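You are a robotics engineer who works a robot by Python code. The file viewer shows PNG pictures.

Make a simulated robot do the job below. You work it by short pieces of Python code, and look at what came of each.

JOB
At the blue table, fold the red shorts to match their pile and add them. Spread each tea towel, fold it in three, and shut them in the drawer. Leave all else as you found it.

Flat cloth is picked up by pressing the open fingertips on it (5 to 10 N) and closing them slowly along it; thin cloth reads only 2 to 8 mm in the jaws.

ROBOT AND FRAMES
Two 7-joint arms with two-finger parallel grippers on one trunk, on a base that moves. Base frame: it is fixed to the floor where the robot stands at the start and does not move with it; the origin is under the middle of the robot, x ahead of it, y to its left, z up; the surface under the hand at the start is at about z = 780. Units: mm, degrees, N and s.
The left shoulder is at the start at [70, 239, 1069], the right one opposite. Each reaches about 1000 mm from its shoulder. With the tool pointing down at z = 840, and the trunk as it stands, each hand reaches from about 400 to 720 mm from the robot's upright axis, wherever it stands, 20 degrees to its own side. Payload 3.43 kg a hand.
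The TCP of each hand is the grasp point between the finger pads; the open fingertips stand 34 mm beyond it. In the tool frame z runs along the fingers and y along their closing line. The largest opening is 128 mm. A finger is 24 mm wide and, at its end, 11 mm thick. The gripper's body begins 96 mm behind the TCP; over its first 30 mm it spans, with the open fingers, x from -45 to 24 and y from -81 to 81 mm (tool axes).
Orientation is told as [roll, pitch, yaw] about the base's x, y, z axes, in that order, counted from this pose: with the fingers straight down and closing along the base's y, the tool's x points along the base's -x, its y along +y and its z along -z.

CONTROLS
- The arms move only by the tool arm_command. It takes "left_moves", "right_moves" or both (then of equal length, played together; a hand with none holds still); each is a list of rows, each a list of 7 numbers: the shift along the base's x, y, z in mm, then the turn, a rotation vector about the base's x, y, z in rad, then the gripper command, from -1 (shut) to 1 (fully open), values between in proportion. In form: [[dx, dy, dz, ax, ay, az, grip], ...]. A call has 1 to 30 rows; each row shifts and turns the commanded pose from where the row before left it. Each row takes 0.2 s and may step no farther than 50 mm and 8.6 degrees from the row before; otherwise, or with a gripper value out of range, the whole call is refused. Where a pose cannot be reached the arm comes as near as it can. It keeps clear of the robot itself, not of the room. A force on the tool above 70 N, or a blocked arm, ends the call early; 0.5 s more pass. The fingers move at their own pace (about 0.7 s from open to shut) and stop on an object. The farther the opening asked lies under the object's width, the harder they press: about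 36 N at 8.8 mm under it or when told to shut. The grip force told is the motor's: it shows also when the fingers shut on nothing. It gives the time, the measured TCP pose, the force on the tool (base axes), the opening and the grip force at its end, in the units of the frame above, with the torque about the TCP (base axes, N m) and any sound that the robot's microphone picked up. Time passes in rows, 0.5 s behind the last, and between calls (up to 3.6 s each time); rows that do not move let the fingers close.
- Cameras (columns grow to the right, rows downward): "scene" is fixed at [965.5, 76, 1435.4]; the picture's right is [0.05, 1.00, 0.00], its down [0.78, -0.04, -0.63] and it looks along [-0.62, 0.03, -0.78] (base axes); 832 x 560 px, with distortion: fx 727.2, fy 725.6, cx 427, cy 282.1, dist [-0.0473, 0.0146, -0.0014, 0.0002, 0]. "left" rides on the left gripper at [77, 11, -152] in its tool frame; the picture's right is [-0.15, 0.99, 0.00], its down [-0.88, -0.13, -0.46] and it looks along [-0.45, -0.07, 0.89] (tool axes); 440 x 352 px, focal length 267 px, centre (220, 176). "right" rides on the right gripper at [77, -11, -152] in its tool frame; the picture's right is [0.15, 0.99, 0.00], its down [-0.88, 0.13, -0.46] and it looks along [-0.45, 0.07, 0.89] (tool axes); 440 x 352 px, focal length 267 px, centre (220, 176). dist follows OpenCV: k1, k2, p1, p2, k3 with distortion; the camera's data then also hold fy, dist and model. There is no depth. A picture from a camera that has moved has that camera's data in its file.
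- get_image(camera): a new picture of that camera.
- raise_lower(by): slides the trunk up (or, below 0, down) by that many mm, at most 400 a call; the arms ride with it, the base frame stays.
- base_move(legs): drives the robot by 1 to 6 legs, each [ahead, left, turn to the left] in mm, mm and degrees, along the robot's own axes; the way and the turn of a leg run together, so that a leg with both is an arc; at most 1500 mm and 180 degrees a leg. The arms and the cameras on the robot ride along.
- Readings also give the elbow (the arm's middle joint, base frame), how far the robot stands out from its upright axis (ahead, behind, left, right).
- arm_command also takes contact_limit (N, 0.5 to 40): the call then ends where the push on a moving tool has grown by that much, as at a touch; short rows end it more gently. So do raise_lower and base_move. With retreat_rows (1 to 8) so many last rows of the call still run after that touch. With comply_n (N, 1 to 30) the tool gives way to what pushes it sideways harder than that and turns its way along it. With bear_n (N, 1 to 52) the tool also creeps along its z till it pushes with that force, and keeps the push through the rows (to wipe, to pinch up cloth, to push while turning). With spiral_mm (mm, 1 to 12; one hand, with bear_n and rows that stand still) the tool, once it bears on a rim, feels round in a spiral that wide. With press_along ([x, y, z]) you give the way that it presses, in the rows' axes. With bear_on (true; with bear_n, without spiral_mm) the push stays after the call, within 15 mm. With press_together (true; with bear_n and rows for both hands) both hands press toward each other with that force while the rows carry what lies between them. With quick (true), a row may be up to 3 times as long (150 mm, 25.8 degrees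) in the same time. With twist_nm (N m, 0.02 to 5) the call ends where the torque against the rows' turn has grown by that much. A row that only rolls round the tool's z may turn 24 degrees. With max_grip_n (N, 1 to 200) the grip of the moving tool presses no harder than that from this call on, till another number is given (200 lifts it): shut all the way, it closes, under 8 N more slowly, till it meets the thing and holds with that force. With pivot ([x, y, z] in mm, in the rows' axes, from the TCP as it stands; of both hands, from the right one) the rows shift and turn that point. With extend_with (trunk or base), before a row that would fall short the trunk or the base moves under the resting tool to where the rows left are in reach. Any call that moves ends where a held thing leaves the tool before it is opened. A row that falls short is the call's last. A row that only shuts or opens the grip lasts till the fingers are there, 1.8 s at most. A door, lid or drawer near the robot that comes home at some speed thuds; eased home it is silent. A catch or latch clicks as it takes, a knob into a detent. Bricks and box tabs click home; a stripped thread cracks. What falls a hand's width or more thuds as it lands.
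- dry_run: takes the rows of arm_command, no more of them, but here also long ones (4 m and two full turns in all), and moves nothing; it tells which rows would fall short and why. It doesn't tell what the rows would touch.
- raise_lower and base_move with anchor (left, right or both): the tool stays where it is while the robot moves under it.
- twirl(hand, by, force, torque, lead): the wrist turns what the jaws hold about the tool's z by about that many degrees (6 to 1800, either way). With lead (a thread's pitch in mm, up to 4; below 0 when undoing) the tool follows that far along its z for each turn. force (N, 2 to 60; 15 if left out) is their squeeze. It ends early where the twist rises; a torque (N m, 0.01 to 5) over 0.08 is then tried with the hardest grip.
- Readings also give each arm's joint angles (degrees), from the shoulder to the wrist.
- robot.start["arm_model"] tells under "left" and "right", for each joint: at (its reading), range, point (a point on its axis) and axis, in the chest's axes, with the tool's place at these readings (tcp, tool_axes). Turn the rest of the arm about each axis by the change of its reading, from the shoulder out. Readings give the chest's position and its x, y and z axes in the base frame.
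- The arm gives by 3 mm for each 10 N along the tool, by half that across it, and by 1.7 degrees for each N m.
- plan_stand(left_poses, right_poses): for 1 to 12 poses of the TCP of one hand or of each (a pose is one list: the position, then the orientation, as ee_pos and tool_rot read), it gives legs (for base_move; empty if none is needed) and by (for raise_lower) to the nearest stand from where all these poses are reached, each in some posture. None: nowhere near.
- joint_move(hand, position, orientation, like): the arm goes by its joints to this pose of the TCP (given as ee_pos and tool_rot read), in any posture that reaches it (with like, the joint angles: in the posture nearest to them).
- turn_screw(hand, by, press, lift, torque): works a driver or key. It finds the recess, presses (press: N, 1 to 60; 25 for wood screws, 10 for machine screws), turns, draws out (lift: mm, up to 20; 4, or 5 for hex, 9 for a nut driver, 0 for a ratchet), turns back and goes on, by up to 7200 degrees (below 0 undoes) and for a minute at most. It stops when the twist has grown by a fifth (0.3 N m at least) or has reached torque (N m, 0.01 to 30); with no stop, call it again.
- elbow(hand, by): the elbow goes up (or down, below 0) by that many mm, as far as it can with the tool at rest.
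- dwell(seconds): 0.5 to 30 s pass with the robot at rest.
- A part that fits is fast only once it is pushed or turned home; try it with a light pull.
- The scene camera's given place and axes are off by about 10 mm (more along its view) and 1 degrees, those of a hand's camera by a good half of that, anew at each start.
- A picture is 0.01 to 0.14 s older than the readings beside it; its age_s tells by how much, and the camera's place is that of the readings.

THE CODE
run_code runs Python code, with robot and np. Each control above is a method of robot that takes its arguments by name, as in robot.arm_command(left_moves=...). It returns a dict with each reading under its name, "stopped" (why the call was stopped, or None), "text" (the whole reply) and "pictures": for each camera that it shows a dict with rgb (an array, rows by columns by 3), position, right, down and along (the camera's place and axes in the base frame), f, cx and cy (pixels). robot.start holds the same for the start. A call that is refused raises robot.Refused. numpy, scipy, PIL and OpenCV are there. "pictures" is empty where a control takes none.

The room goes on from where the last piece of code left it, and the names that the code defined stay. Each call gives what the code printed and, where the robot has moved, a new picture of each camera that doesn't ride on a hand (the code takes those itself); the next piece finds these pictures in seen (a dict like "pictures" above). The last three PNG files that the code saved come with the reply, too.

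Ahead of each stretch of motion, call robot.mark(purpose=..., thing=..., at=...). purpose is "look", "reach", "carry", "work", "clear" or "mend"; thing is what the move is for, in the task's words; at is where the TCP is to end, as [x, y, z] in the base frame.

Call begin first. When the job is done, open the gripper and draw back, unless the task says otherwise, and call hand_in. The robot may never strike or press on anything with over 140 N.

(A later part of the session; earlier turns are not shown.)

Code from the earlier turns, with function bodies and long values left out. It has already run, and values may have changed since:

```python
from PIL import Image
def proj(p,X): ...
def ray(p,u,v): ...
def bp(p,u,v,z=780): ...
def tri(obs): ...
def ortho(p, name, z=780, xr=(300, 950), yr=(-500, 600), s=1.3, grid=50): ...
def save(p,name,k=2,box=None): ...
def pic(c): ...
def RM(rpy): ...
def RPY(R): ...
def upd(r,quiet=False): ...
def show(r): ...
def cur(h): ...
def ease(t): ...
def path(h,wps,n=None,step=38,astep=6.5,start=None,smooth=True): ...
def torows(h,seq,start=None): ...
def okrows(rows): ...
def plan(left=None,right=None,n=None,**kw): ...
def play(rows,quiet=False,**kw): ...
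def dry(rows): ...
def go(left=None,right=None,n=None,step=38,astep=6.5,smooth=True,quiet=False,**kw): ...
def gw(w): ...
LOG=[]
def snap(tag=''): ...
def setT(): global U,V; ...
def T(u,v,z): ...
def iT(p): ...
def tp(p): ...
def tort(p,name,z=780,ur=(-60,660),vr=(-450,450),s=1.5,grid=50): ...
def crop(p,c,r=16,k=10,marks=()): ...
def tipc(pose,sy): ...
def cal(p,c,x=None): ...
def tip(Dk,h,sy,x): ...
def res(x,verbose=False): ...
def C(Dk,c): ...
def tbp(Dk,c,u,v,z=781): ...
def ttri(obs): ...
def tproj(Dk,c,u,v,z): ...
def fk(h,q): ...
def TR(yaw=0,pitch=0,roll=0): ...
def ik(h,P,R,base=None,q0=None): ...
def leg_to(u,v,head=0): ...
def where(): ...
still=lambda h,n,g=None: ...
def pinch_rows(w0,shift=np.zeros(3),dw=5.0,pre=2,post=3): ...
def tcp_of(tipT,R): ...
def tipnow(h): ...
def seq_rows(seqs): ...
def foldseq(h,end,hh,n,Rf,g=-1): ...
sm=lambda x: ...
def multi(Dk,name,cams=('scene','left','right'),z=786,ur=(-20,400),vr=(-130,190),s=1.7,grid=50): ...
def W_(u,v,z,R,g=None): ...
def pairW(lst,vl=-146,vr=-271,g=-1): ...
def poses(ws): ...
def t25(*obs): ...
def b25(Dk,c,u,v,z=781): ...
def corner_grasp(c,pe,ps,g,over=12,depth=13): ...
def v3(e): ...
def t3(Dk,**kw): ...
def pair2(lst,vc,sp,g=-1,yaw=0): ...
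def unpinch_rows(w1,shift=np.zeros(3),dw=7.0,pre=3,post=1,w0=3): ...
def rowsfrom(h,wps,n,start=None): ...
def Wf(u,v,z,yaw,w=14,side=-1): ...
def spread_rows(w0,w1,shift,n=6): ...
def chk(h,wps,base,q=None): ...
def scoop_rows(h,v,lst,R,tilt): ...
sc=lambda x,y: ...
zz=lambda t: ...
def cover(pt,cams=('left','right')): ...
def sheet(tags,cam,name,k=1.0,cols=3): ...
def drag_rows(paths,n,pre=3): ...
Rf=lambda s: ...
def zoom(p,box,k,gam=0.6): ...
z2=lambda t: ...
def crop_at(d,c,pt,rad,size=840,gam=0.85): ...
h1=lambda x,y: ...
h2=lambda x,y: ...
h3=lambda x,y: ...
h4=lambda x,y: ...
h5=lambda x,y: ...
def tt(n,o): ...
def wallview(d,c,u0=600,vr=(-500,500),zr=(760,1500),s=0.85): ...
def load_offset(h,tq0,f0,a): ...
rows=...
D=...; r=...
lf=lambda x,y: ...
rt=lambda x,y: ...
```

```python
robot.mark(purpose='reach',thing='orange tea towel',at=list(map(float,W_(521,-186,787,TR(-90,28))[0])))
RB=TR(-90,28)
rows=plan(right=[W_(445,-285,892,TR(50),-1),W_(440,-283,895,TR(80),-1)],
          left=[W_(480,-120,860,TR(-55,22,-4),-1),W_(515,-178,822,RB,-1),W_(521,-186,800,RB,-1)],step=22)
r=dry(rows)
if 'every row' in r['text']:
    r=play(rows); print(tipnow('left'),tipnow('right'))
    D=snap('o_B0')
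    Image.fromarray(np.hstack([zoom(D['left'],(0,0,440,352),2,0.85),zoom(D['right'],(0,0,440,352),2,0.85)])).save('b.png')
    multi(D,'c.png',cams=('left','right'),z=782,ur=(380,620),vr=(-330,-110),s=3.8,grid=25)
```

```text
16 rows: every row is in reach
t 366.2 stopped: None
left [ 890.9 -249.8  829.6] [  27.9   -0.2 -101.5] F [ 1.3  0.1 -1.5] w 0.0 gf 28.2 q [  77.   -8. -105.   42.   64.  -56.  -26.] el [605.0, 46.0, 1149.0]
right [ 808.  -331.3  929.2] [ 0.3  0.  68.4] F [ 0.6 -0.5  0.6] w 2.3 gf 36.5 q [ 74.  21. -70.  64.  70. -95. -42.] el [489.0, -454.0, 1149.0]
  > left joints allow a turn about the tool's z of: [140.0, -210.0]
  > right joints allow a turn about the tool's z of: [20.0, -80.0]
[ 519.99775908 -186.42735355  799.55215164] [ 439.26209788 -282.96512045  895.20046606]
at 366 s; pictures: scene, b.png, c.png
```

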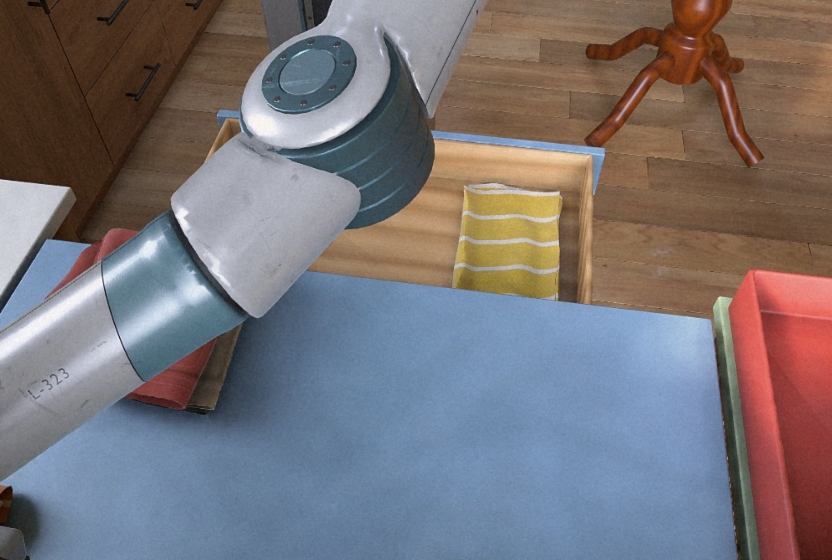

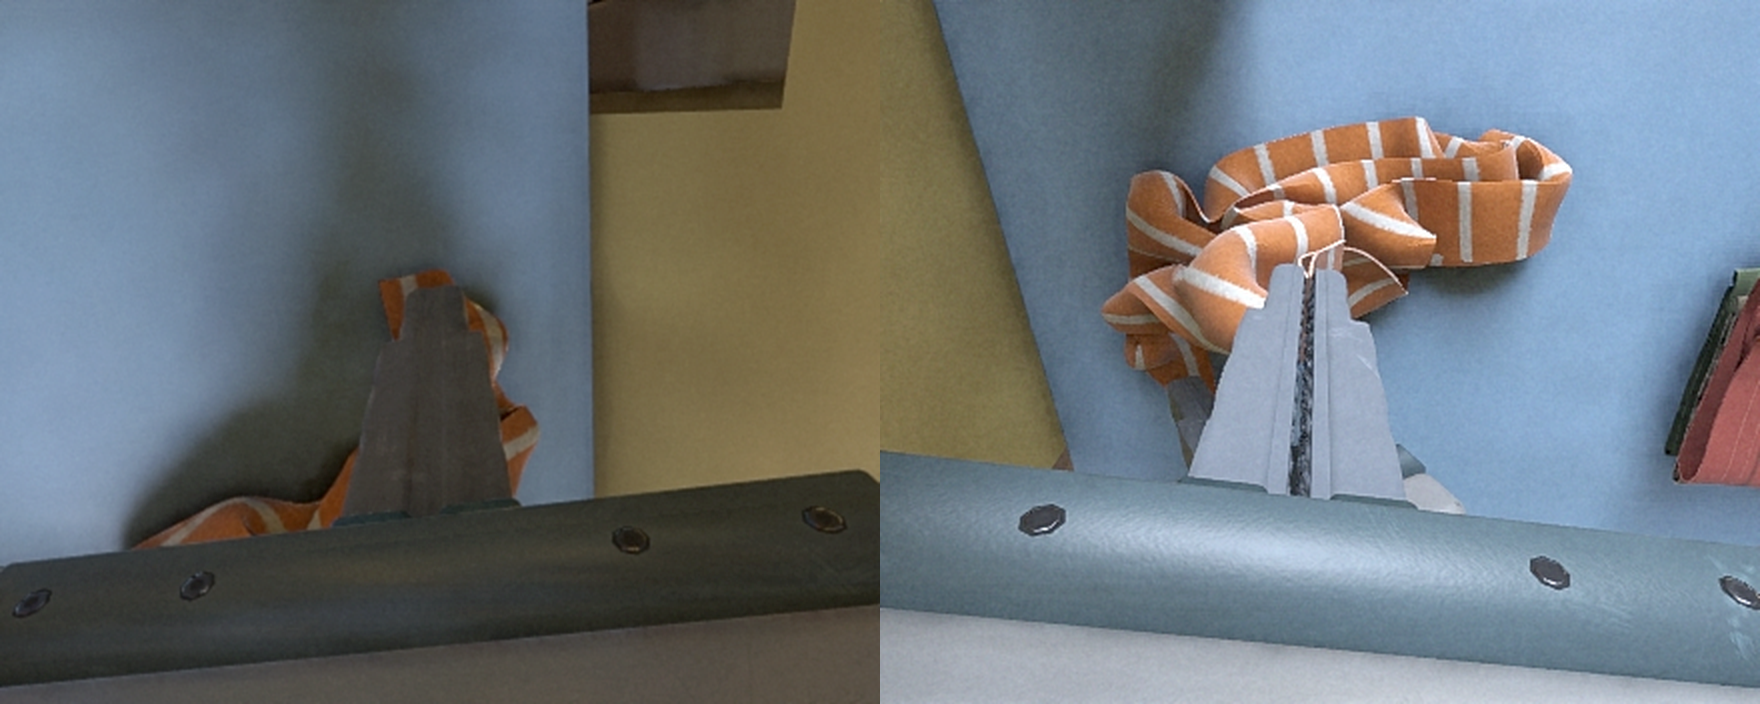

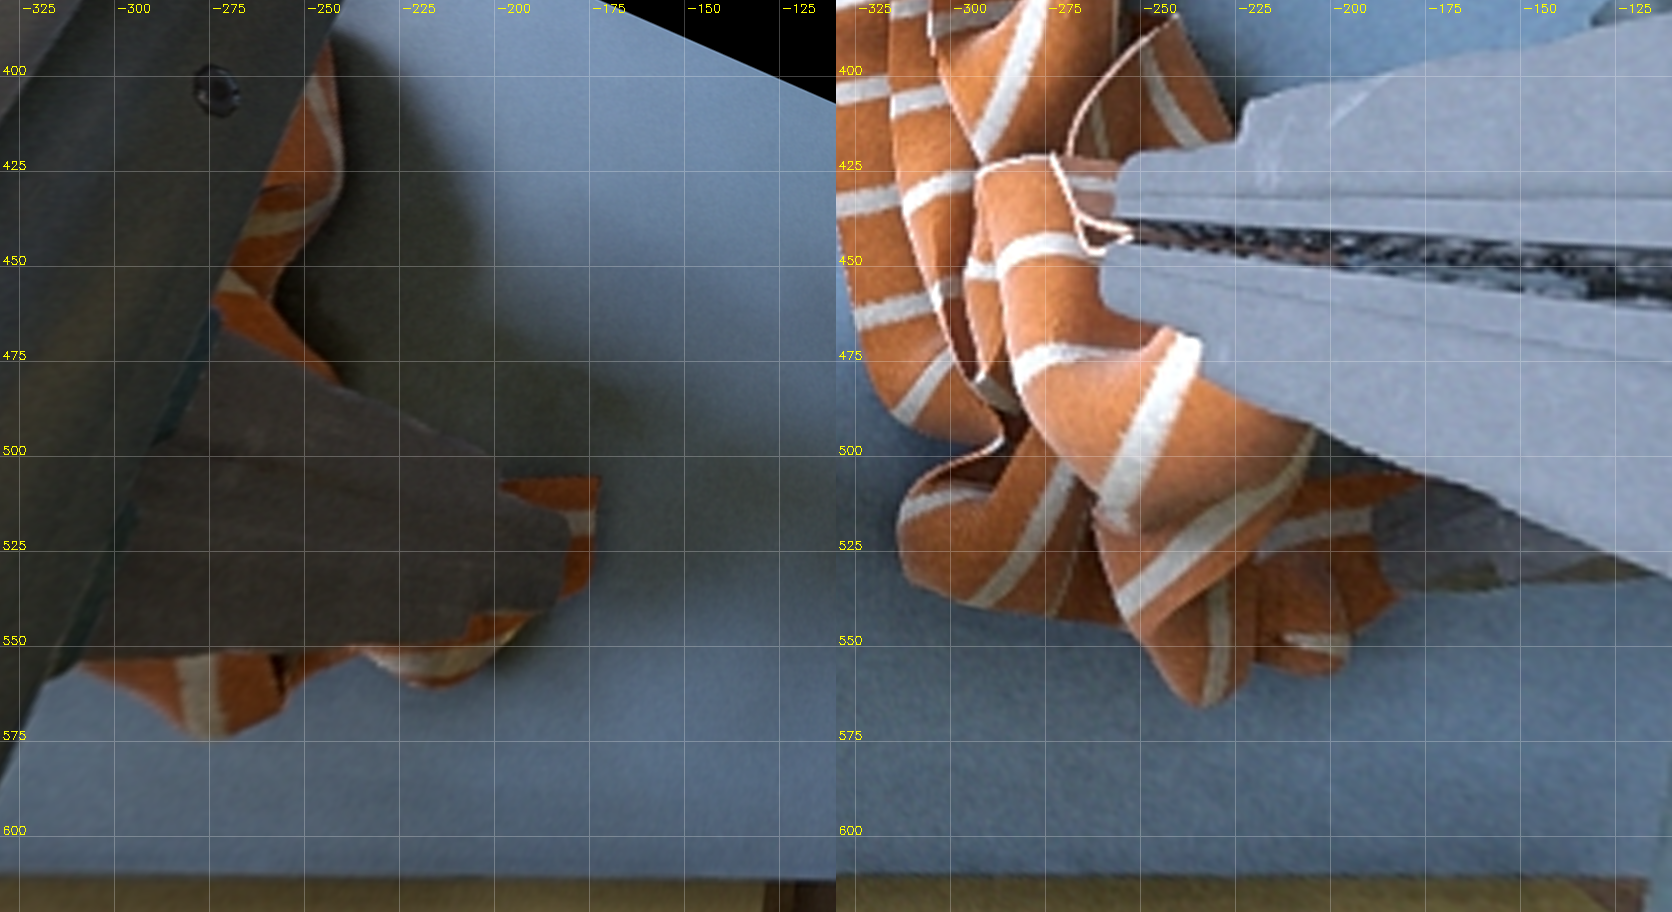

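```python
rows=plan(left=[W_(522,-184.5,788,RB,-1)],n=2)
r=play(rows,quiet=True); print(tipnow('left'),r['left_force'])
robot.mark(purpose='work',thing='orange tea towel',at=list(map(float,W_(384,-130,787,RB)[0])))
rows=drag_rows({'left':[(384,-130)]},11,pre=3)
r=dry(rows)
if 'every row' in r['text']:
    r=play(rows,bear_n=4.5,press_along=[0,0,-1]); print(tipnow('left'),tipnow('right'))
    D=snap('o_B1')
    Image.fromarray(np.hstack([zoom(D['left'],(0,0,440,352),2,0.85),zoom(D['right'],(0,0,440,352),2,0.85)])).save('b.png')
    multi(D,'c.png',cams=('left','right'),z=782,ur=(320,600),vr=(-330,-60),s=3.1,grid=25)
```

```text
[ 521.66767597 -185.27895822  788.59680012] [1.3, 0.6, -1.0]
14 rows: every row is in reach
t 370.3 stopped: None
left [ 769.6 -166.6  816.4] [  28.2   -0.3 -102. ] F [ 2.3 -0.8  5. ] w 0.0 gf 28.7 q [  78.   10. -108.   87.   48.  -68.    3.] el [641.0, 173.0, 1152.0]
right [ 807.8 -331.1  929.5] [ 0.3  0.  68.4] F [ 0.8 -0.1  0.4] w 2.3 gf 35.8 q [ 74.  21. -70.  63.  70. -95. -42.] el [490.0, -454.0, 1149.0]
  > left joints allow a turn about the tool's z of: [200.0, -230.0]
[ 384.50193059 -129.74577771  786.43609337] [ 439.02569586 -282.80983335  895.50046606]
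at 370 s; pictures: scene, b.png, c.png
```

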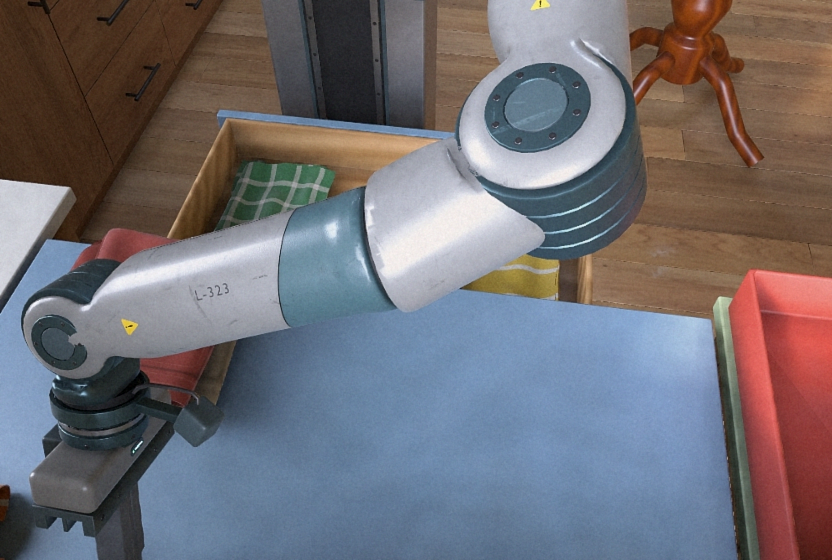

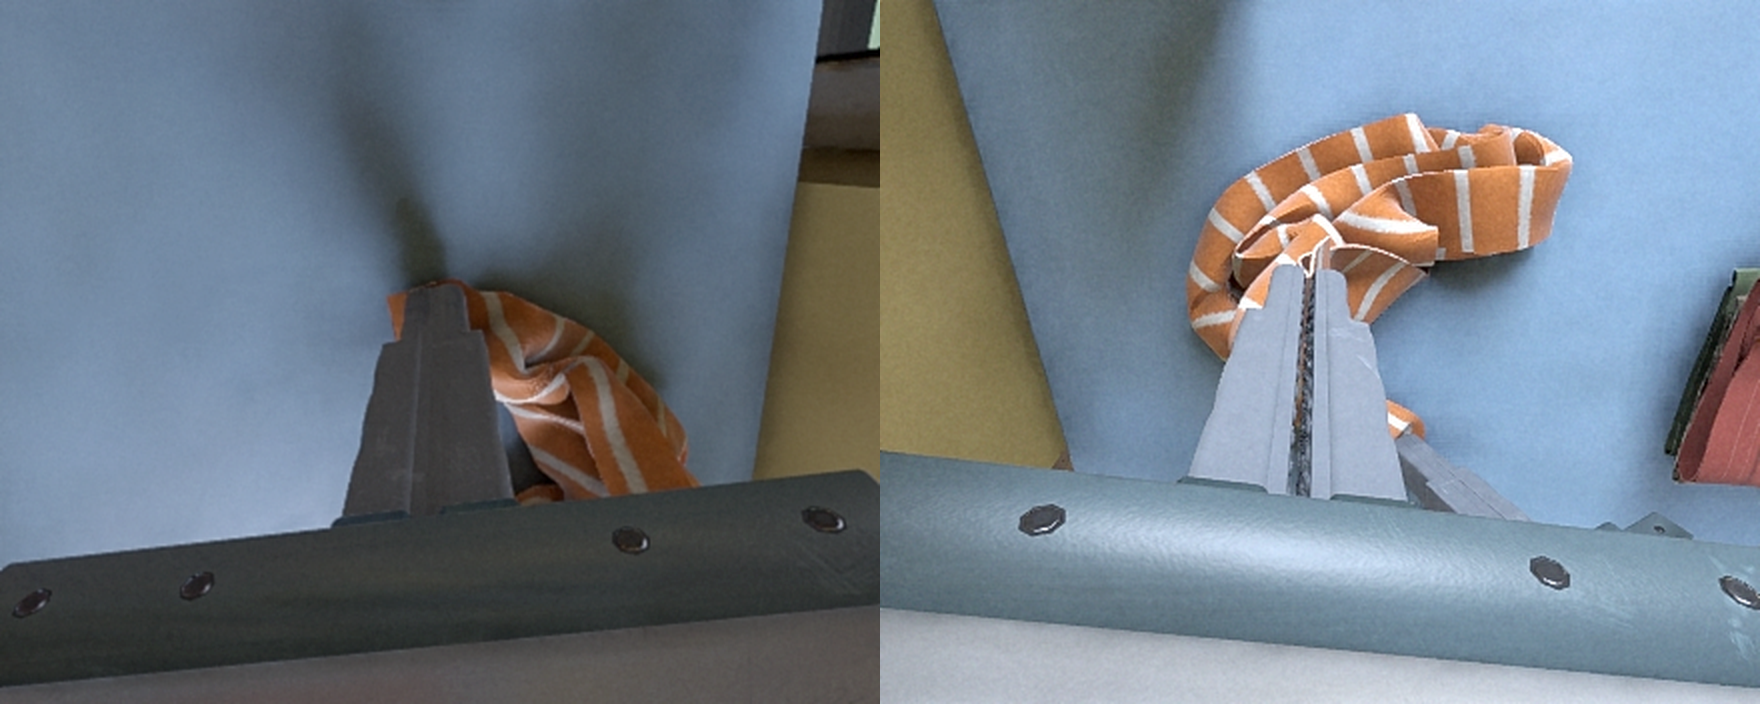

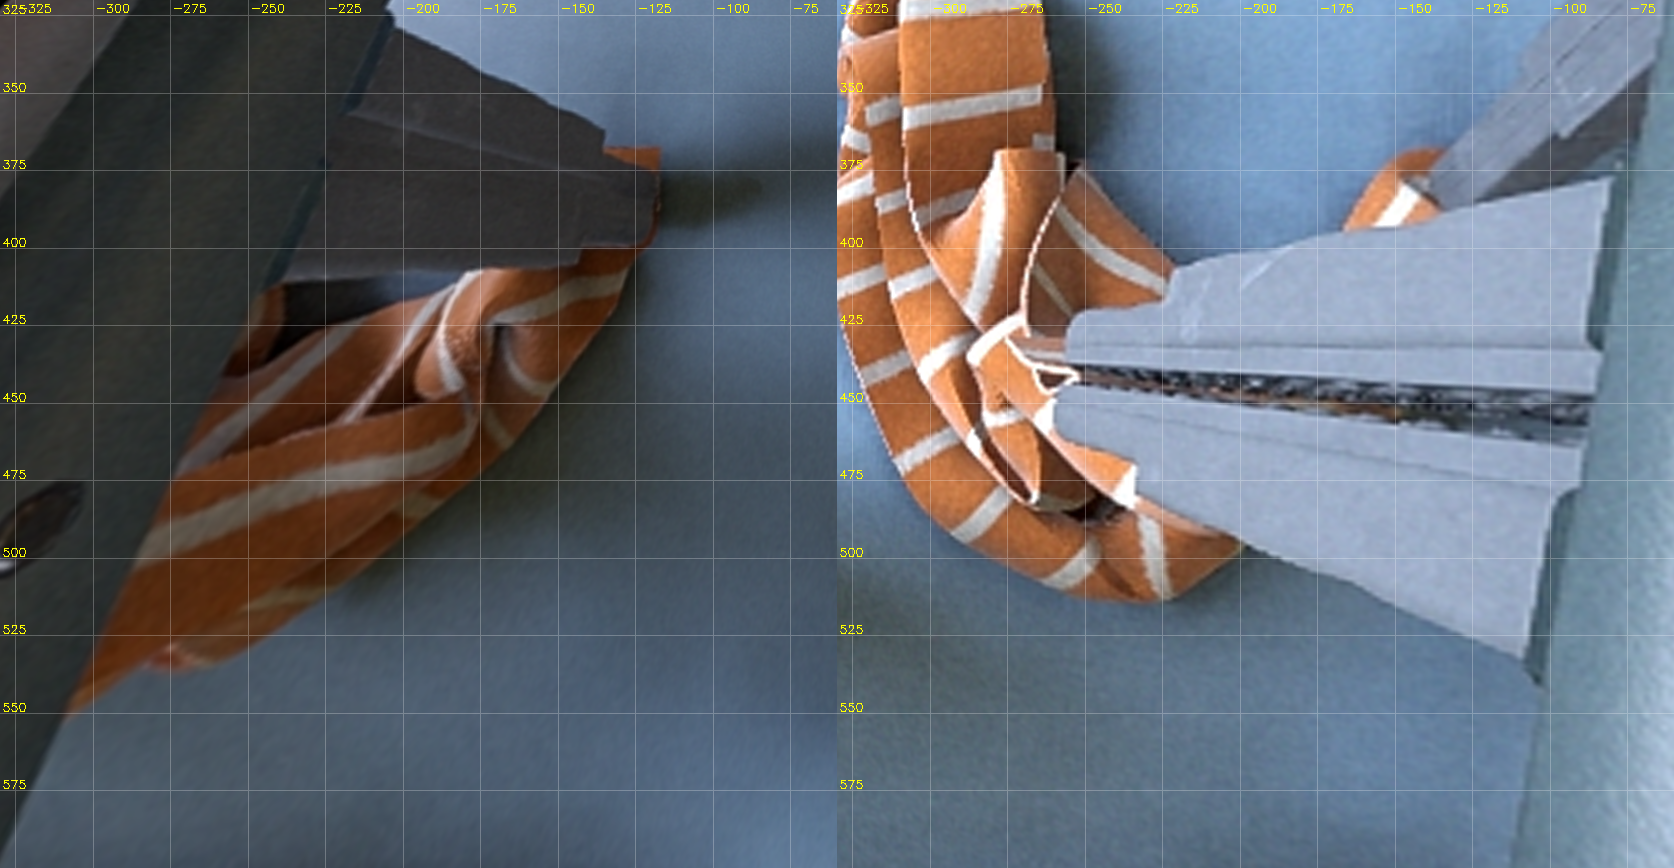

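```python
robot.mark(purpose='reach',thing='orange tea towel',at=list(map(float,W_(402,-135,783,TR(-100))[0])))
g=gw(46)
rows=plan(left=[W_(384,-129,800,TR(-90,26),-1),W_(392,-128,825,TR(-93,12),gw(30)),W_(400,-130,826,TR(-97,0),g)],step=14,astep=5)
r=dry(rows)
if 'every row' in r['text']:
    r=play(rows); print(tipnow('left'),tipnow('right'))
    D=snap('o_B2')
    Image.fromarray(zoom(D['left'],(110,70,400,270),5,0.65)).save('a.png')
    multi(D,'c.png',cams=('left','right'),z=783,ur=(330,520),vr=(-260,-80),s=4.6,grid=25)
```

```text
7 rows: every row is in reach
t 372.2 stopped: None
left [ 799.4 -173.   856.9] [-3.000e-01  1.000e-01 -1.088e+02] F [ 0.1  0.5 -0.1] w 45.5 gf 0.1 q [ 80.   2. -98.  56.  86. -78. -42.] el [636.0, 117.0, 1172.0]
right [ 808.2 -331.2  929. ] [ 0.3  0.  68.4] F [ 0.5 -0.3  0.3] w 2.3 gf 35.8 q [ 74.  21. -70.  64.  70. -95. -42.] el [490.0, -454.0, 1149.0]
  > left joints allow a turn about the tool's z of: [120.0, -210.0]
[ 398.74560162 -129.64783837  822.90051785] [ 439.43766371 -282.82664071  895.00046606]
at 372 s; pictures: scene, a.png, c.png
```

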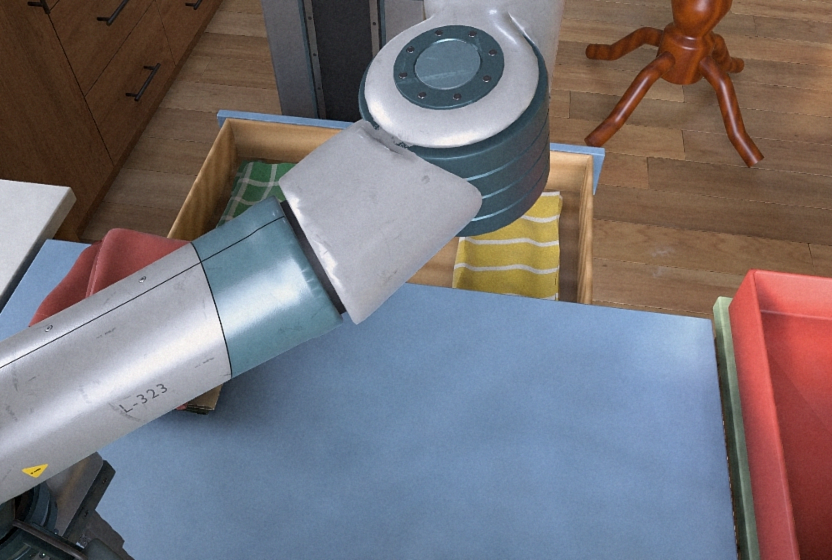

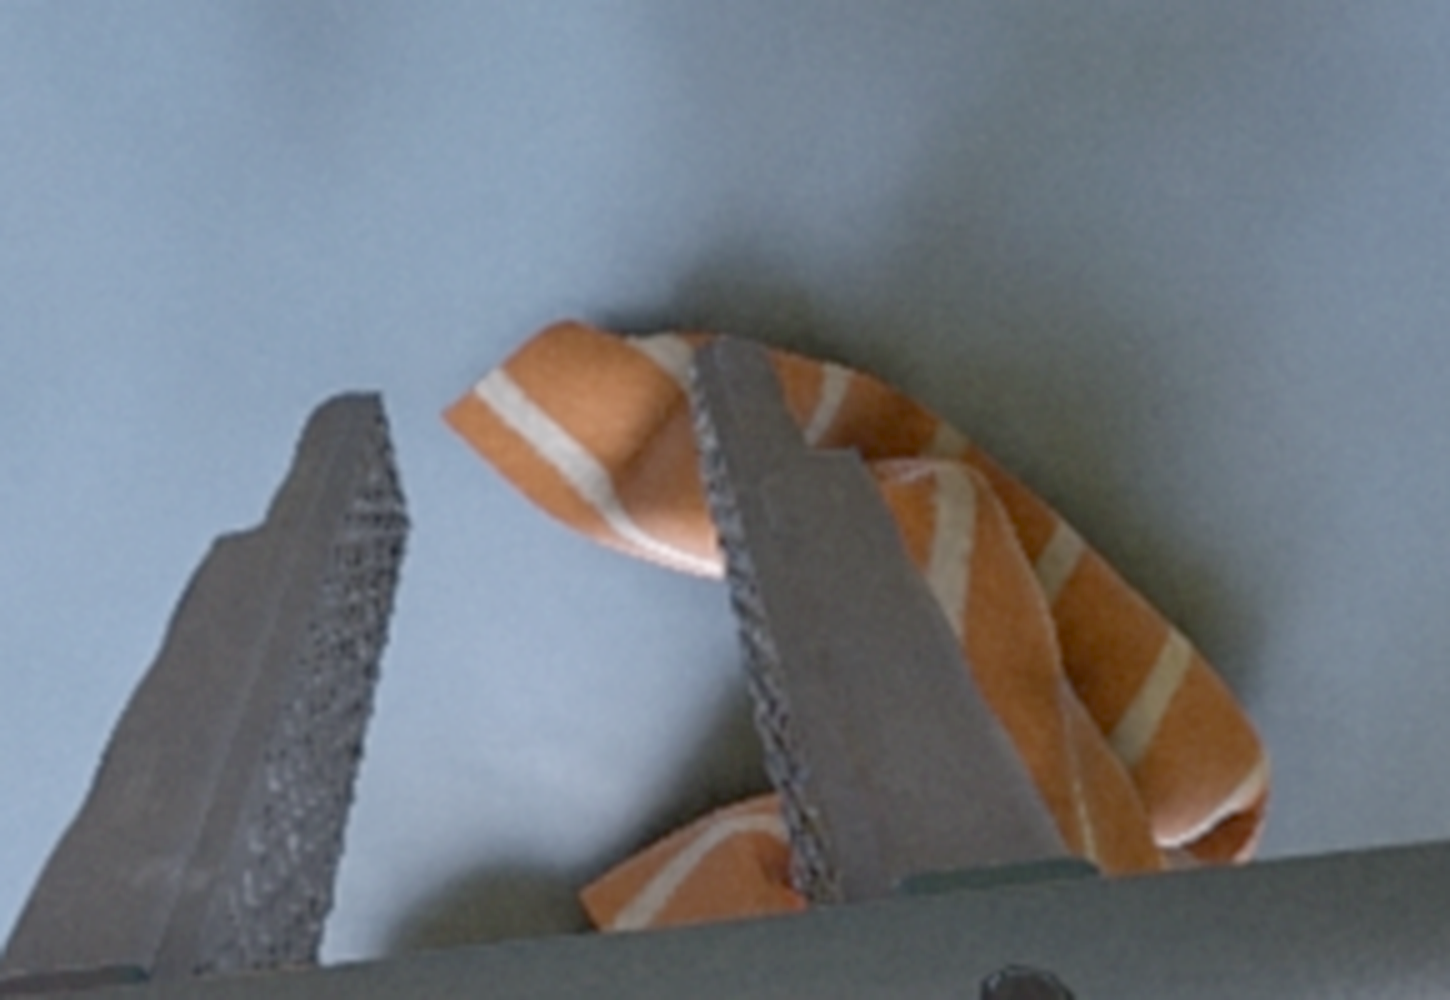

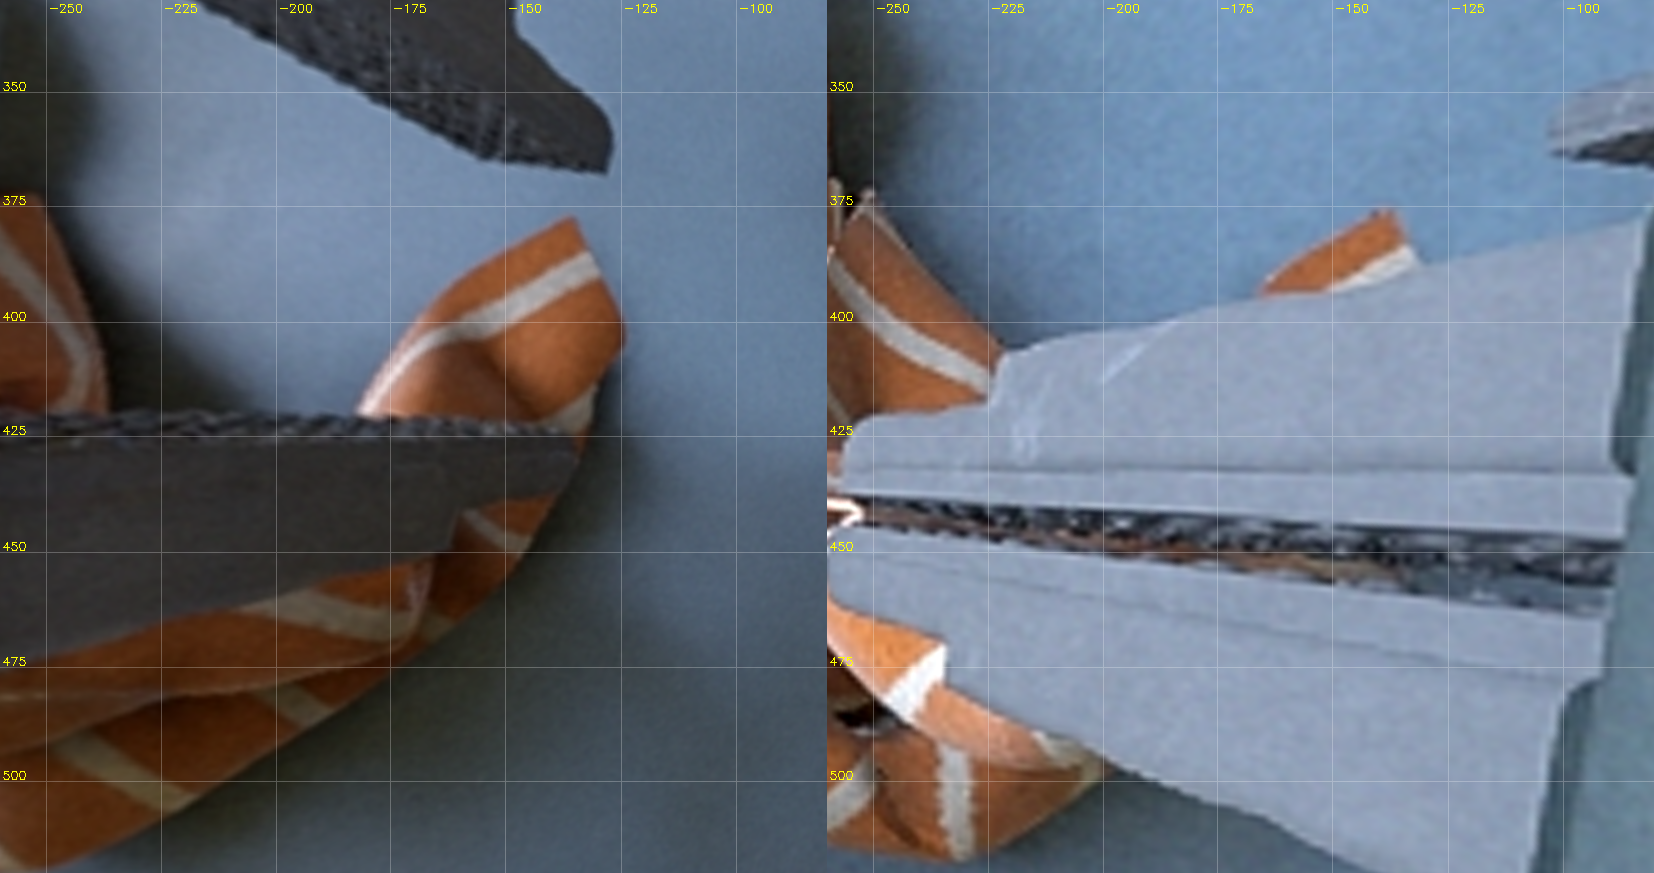

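```python
RB2=TR(-25); g=gw(52)
rows=plan(left=[W_(400,-139,820,TR(-45),g),W_(400,-144,805,RB2,g),W_(400,-144,783,RB2,g)],step=16)
r=dry(rows)
if 'every row' in r['text']:
    r=play(rows); print(tipnow('left'),tipnow('right'))
    D=snap('o_B3')
    Image.fromarray(zoom(D['left'],(100,60,390,260),5,0.65)).save('a.png')
```

```text
13 rows: every row is in reach
t 375.3 stopped: None
left [ 797.9 -187.1  816.4] [  0.1   0.  -36.7] F [0.4 0.4 0.4] w 51.5 gf 0.1 q [ 76.  -1. -98.  49.  84. -75.  28.] el [623.0, 93.0, 1147.0]
right [ 808.1 -331.1  929.1] [ 0.3  0.  68.4] F [ 0.4 -0.5  0.5] w 2.3 gf 36.3 q [ 74.  21. -70.  64.  70. -95. -42.] el [490.0, -454.0, 1149.0]
  > left joints allow a turn about the tool's z of: [190.0, -140.0]
[ 400.33047006 -143.78616878  782.40005178] [ 439.3194627  -282.74899716  895.10046606]
at 375 s; pictures: scene, a.png
```

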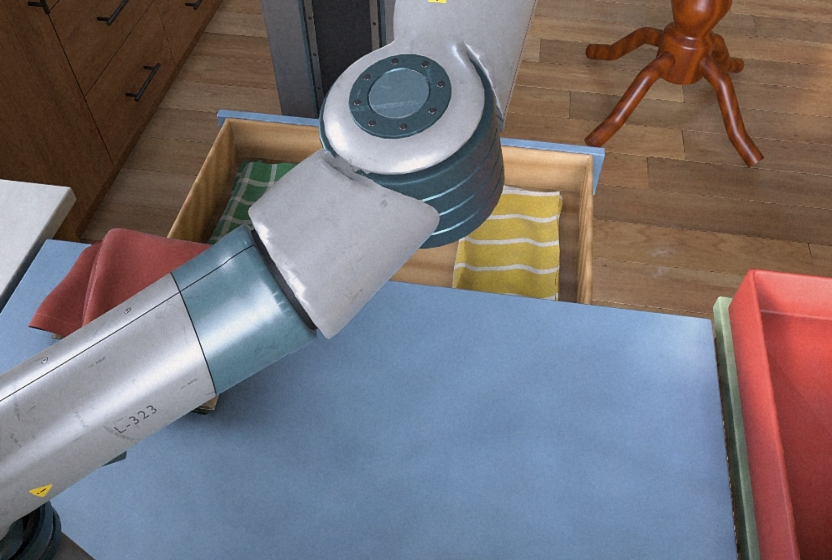

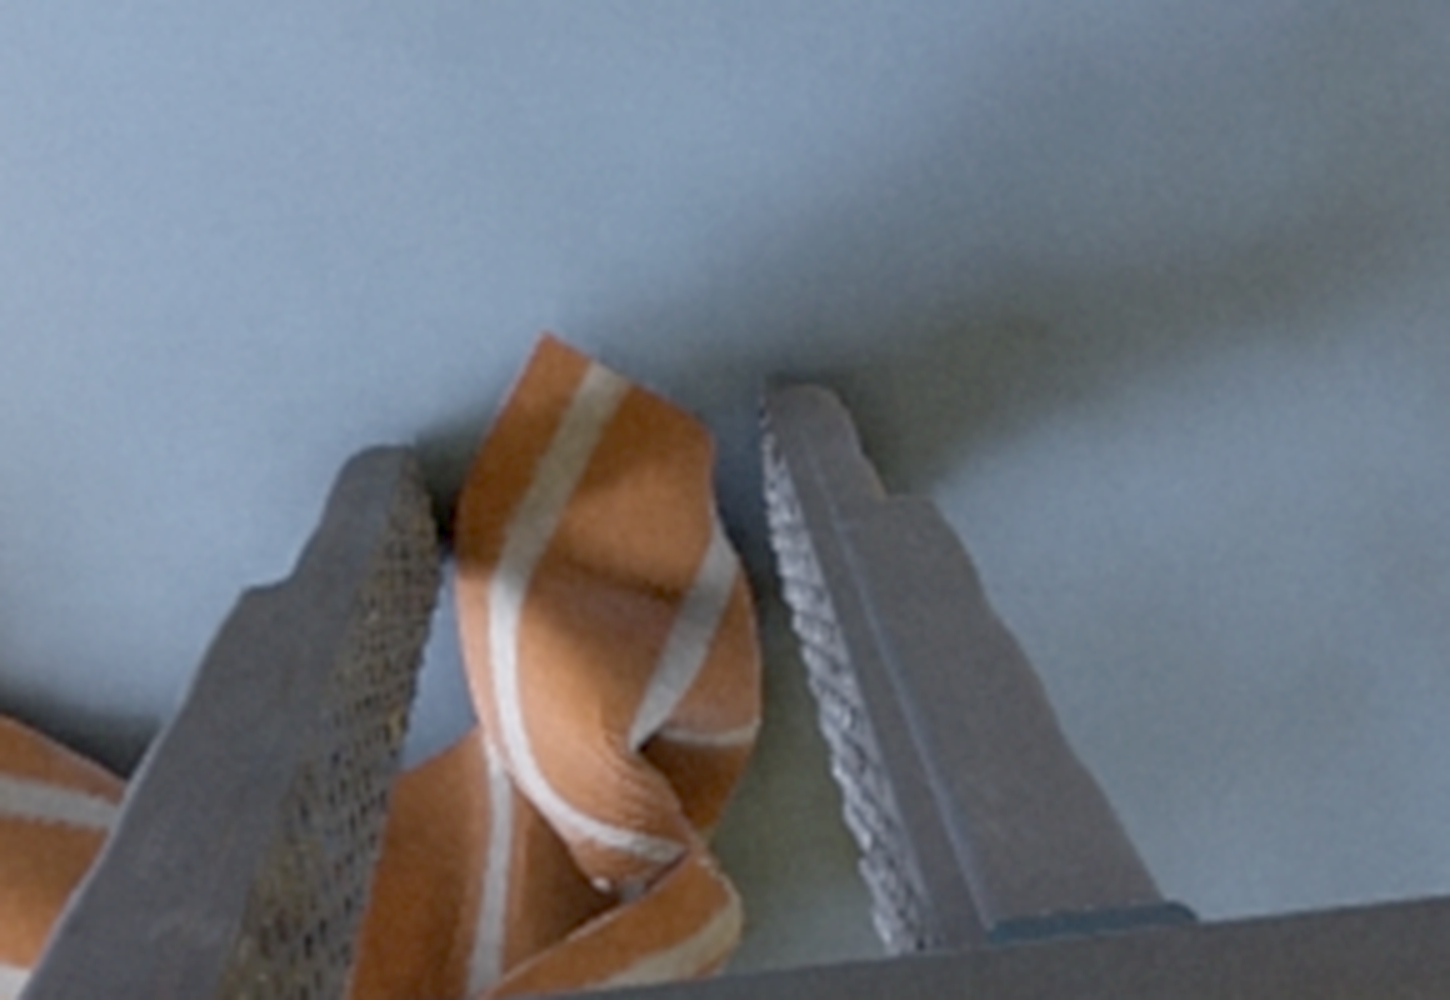

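```python
r=play({'left':pinch_rows(52,pre=2)},bear_n=6); print(tipnow('left'))
D=snap('o_B4')
Image.fromarray(zoom(D['left'],(100,60,390,260),5,0.65)).save('a.png')
```

```text
t 380.1 stopped: None
left [ 797.9 -187.3  813.9] [  0.1  -0.3 -36.7] F [ 2.9 -1.3  6. ] w 2.7 gf 35.9 q [ 76.  -1. -98.  49.  84. -74.  28.] el [622.0, 93.0, 1144.0]
right [ 807.9 -331.2  929.3] [ 0.3  0.  68.4] F [0.4 0.3 0.7] w 2.3 gf 36.4 q [ 74.  21. -70.  63.  70. -95. -42.] el [490.0, -454.0, 1149.0]
  > left joints allow a turn about the tool's z of: [190.0, -150.0]
[ 400.53237069 -144.0572489   779.90051785]
at 380 s; pictures: scene, a.png
```

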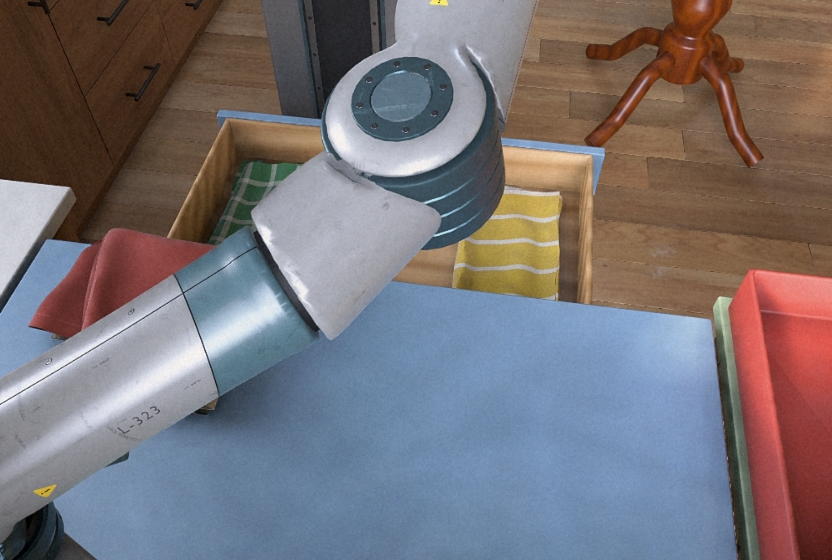

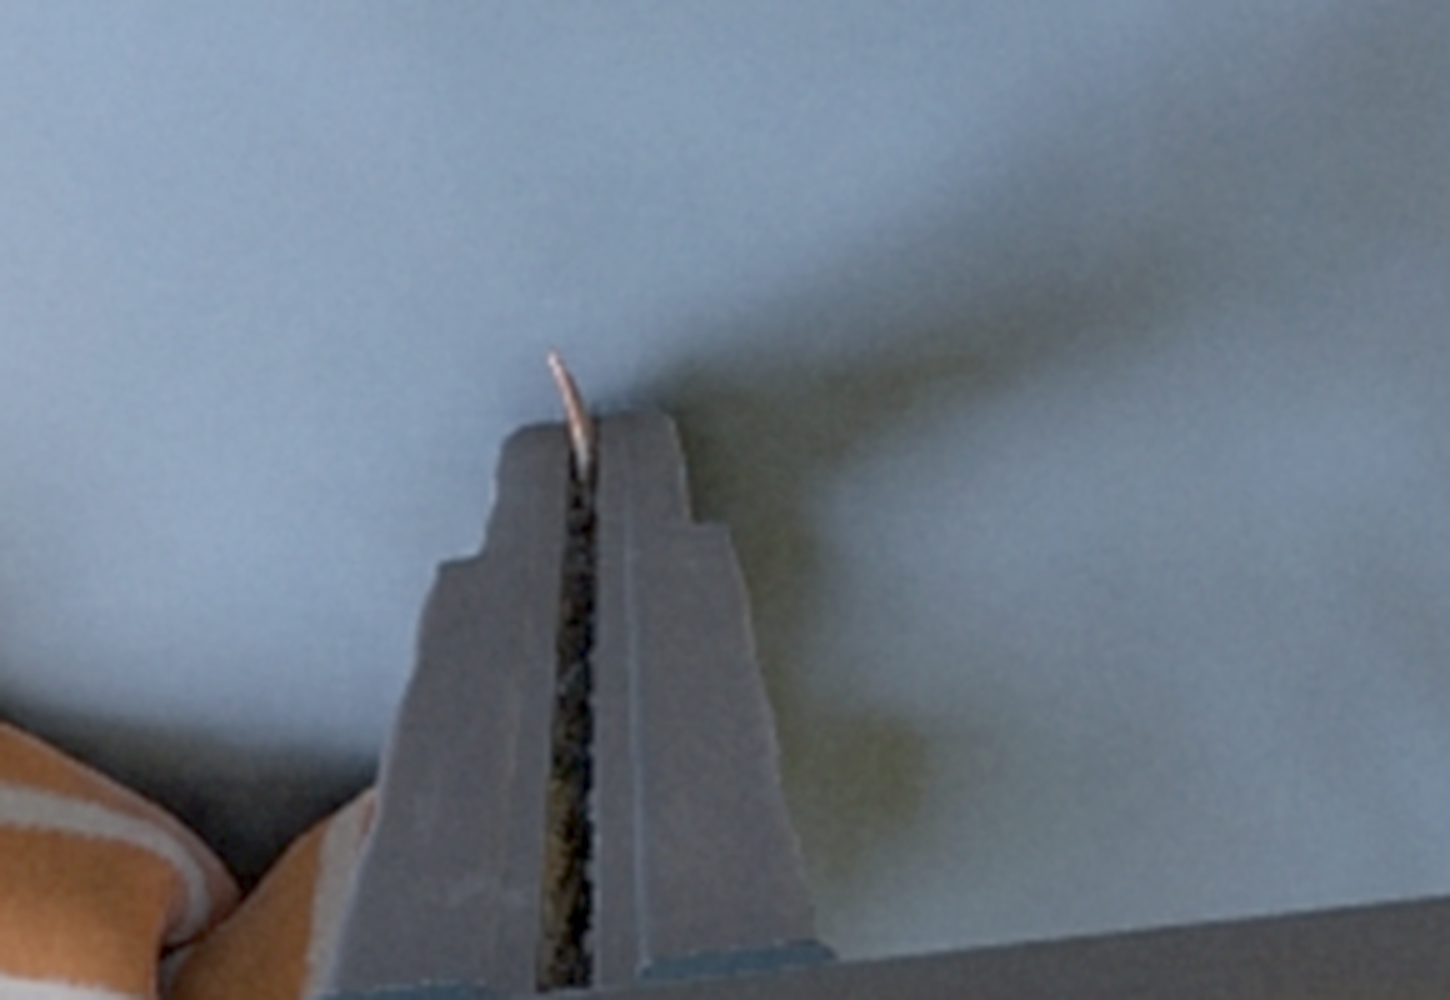

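```python
robot.mark(purpose='work',thing='orange tea towel',at=list(map(float,W_(380,-140,1240,TR(90,50))[0])))
rows=plan(left=[W_(400,-138,815,TR(-25),-1),W_(402,-100,915,TR(-28,10),-1),W_(392,-10,1090,TR(-35,32),-1),W_(380,75,1240,TR(-40,50),-1)],
          right=[W_(436,-282,905,TR(81),-1),W_(425,-275,950,TR(84,10),-1),W_(398,-210,1095,TR(88,32),-1),W_(380,-140,1240,TR(90,50),-1)],n=22)
r=dry(rows)
if 'every row' in r['text']:
    r=play(rows); print(tipnow('left'),tipnow('right'))
    D=snap('o_hang')
    Image.fromarray(np.hstack([zoom(D['left'],(0,0,440,352),2,0.85),zoom(D['right'],(0,0,440,352),2,0.85)])).save('b.png')
```

```text
22 rows: every row is in reach
t 385.9 stopped: None
left [ 797.    37.2 1259.6] [ 37.2 -35.6 -63.9] F [ 2.  -0.8 -2.3] w 2.7 gf 36.1 q [114.  42. -93. 120.  63. -83.  41.] el [587.0, 410.0, 1389.0]
right [ 754.3 -175.  1261.9] [-50.1  -0.3  78.3] F [ 1.3  0.5 -0.7] w 2.3 gf 35.7 q [  99.   21.  -74.  112.   54. -102.   -8.] el [497.0, -455.0, 1324.0]
  > left joints allow a turn about the tool's z of: [230.0, -150.0]
  > right joints allow a turn about the tool's z of: [190.0, -180.0]
[ 379.84413834   75.75951725 1237.57959119] [ 381.24116574 -140.71868757 1240.09101148]
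at 386 s; pictures: scene, b.png
```

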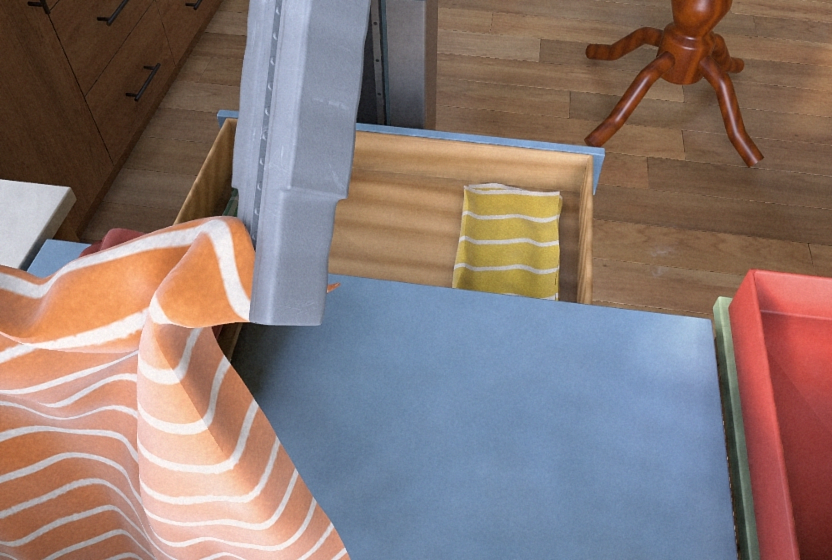

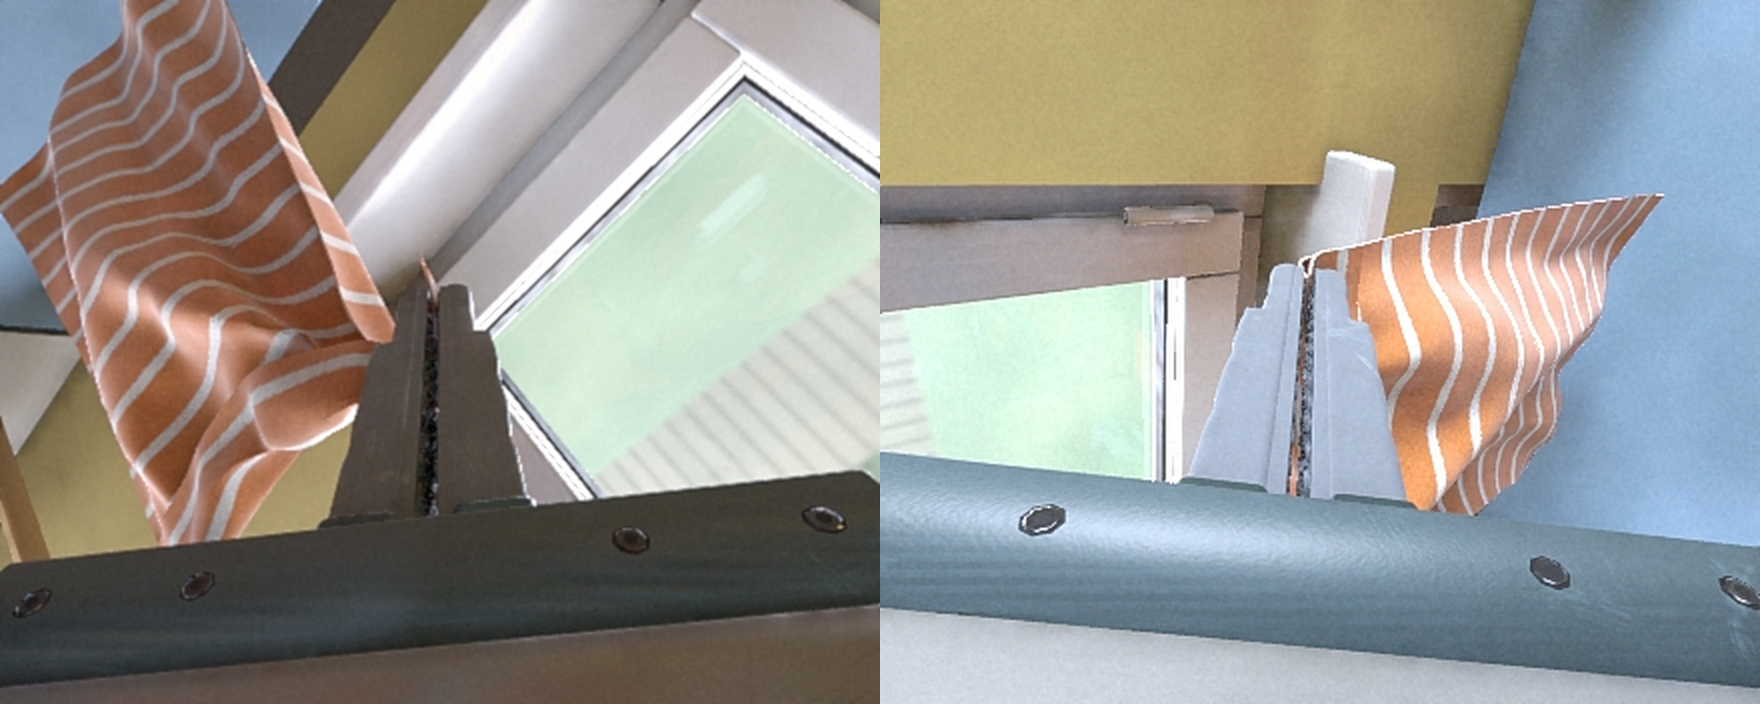

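```python
Image.fromarray(zoom(D['left'],(0,0,260,290),4,0.8)).save('a.png')
Image.fromarray(zoom(D['right'],(190,70,420,280),5,0.8)).save('b.png')
print(iT(C(D,'left')['position']),iT(C(D,'right')['position']))
# lowest right corner: intersect rays
def ray(Dk,c,x,y,zs):
    return [tbp(Dk,c,x,y,z).tolist() for z in zs]
print(ray(D,'right',(1663-880)/2,195/2,[780,800,820,840,860]))
print(ray(D,'left',0,187/2,[780,820,860,900]))
```

```text
[ 202.54937709  135.76216903 1320.45579807] [ 244.98750429 -211.79967644 1361.10233188]
Traceback (most recent call last):
  File "code144", line 8, in <module>
    print(ray(D,'right',(1663-880)/2,195/2,[780,800,820,840,860]))
          ~~~^^^^^^^^^^^^^^^^^^^^^^^^^^^^^^^^^^^^^^^^^^^^^^^^^^^^
  File "code144", line 7, in ray
    return [tbp(Dk,c,x,y,z).tolist() for z in zs]
            ~~~^^^^^^^^^^^^
  File "code9", line 4, in tbp
    def tbp(Dk,c,u,v,z=781): return np.round(iT(bp(C(Dk,c),u,v,z)),1)
                                                ~~^^^^^^^^^^^^^^^
  File "code2", line 21, in bp
    d=ray(p,u,v); return p['position']+d*(z-p['position'][2])/d[2]
TypeError: ray() missing 2 required positional arguments: 'y' and 'zs'
at 386 s; pictures: a.png, b.png
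```

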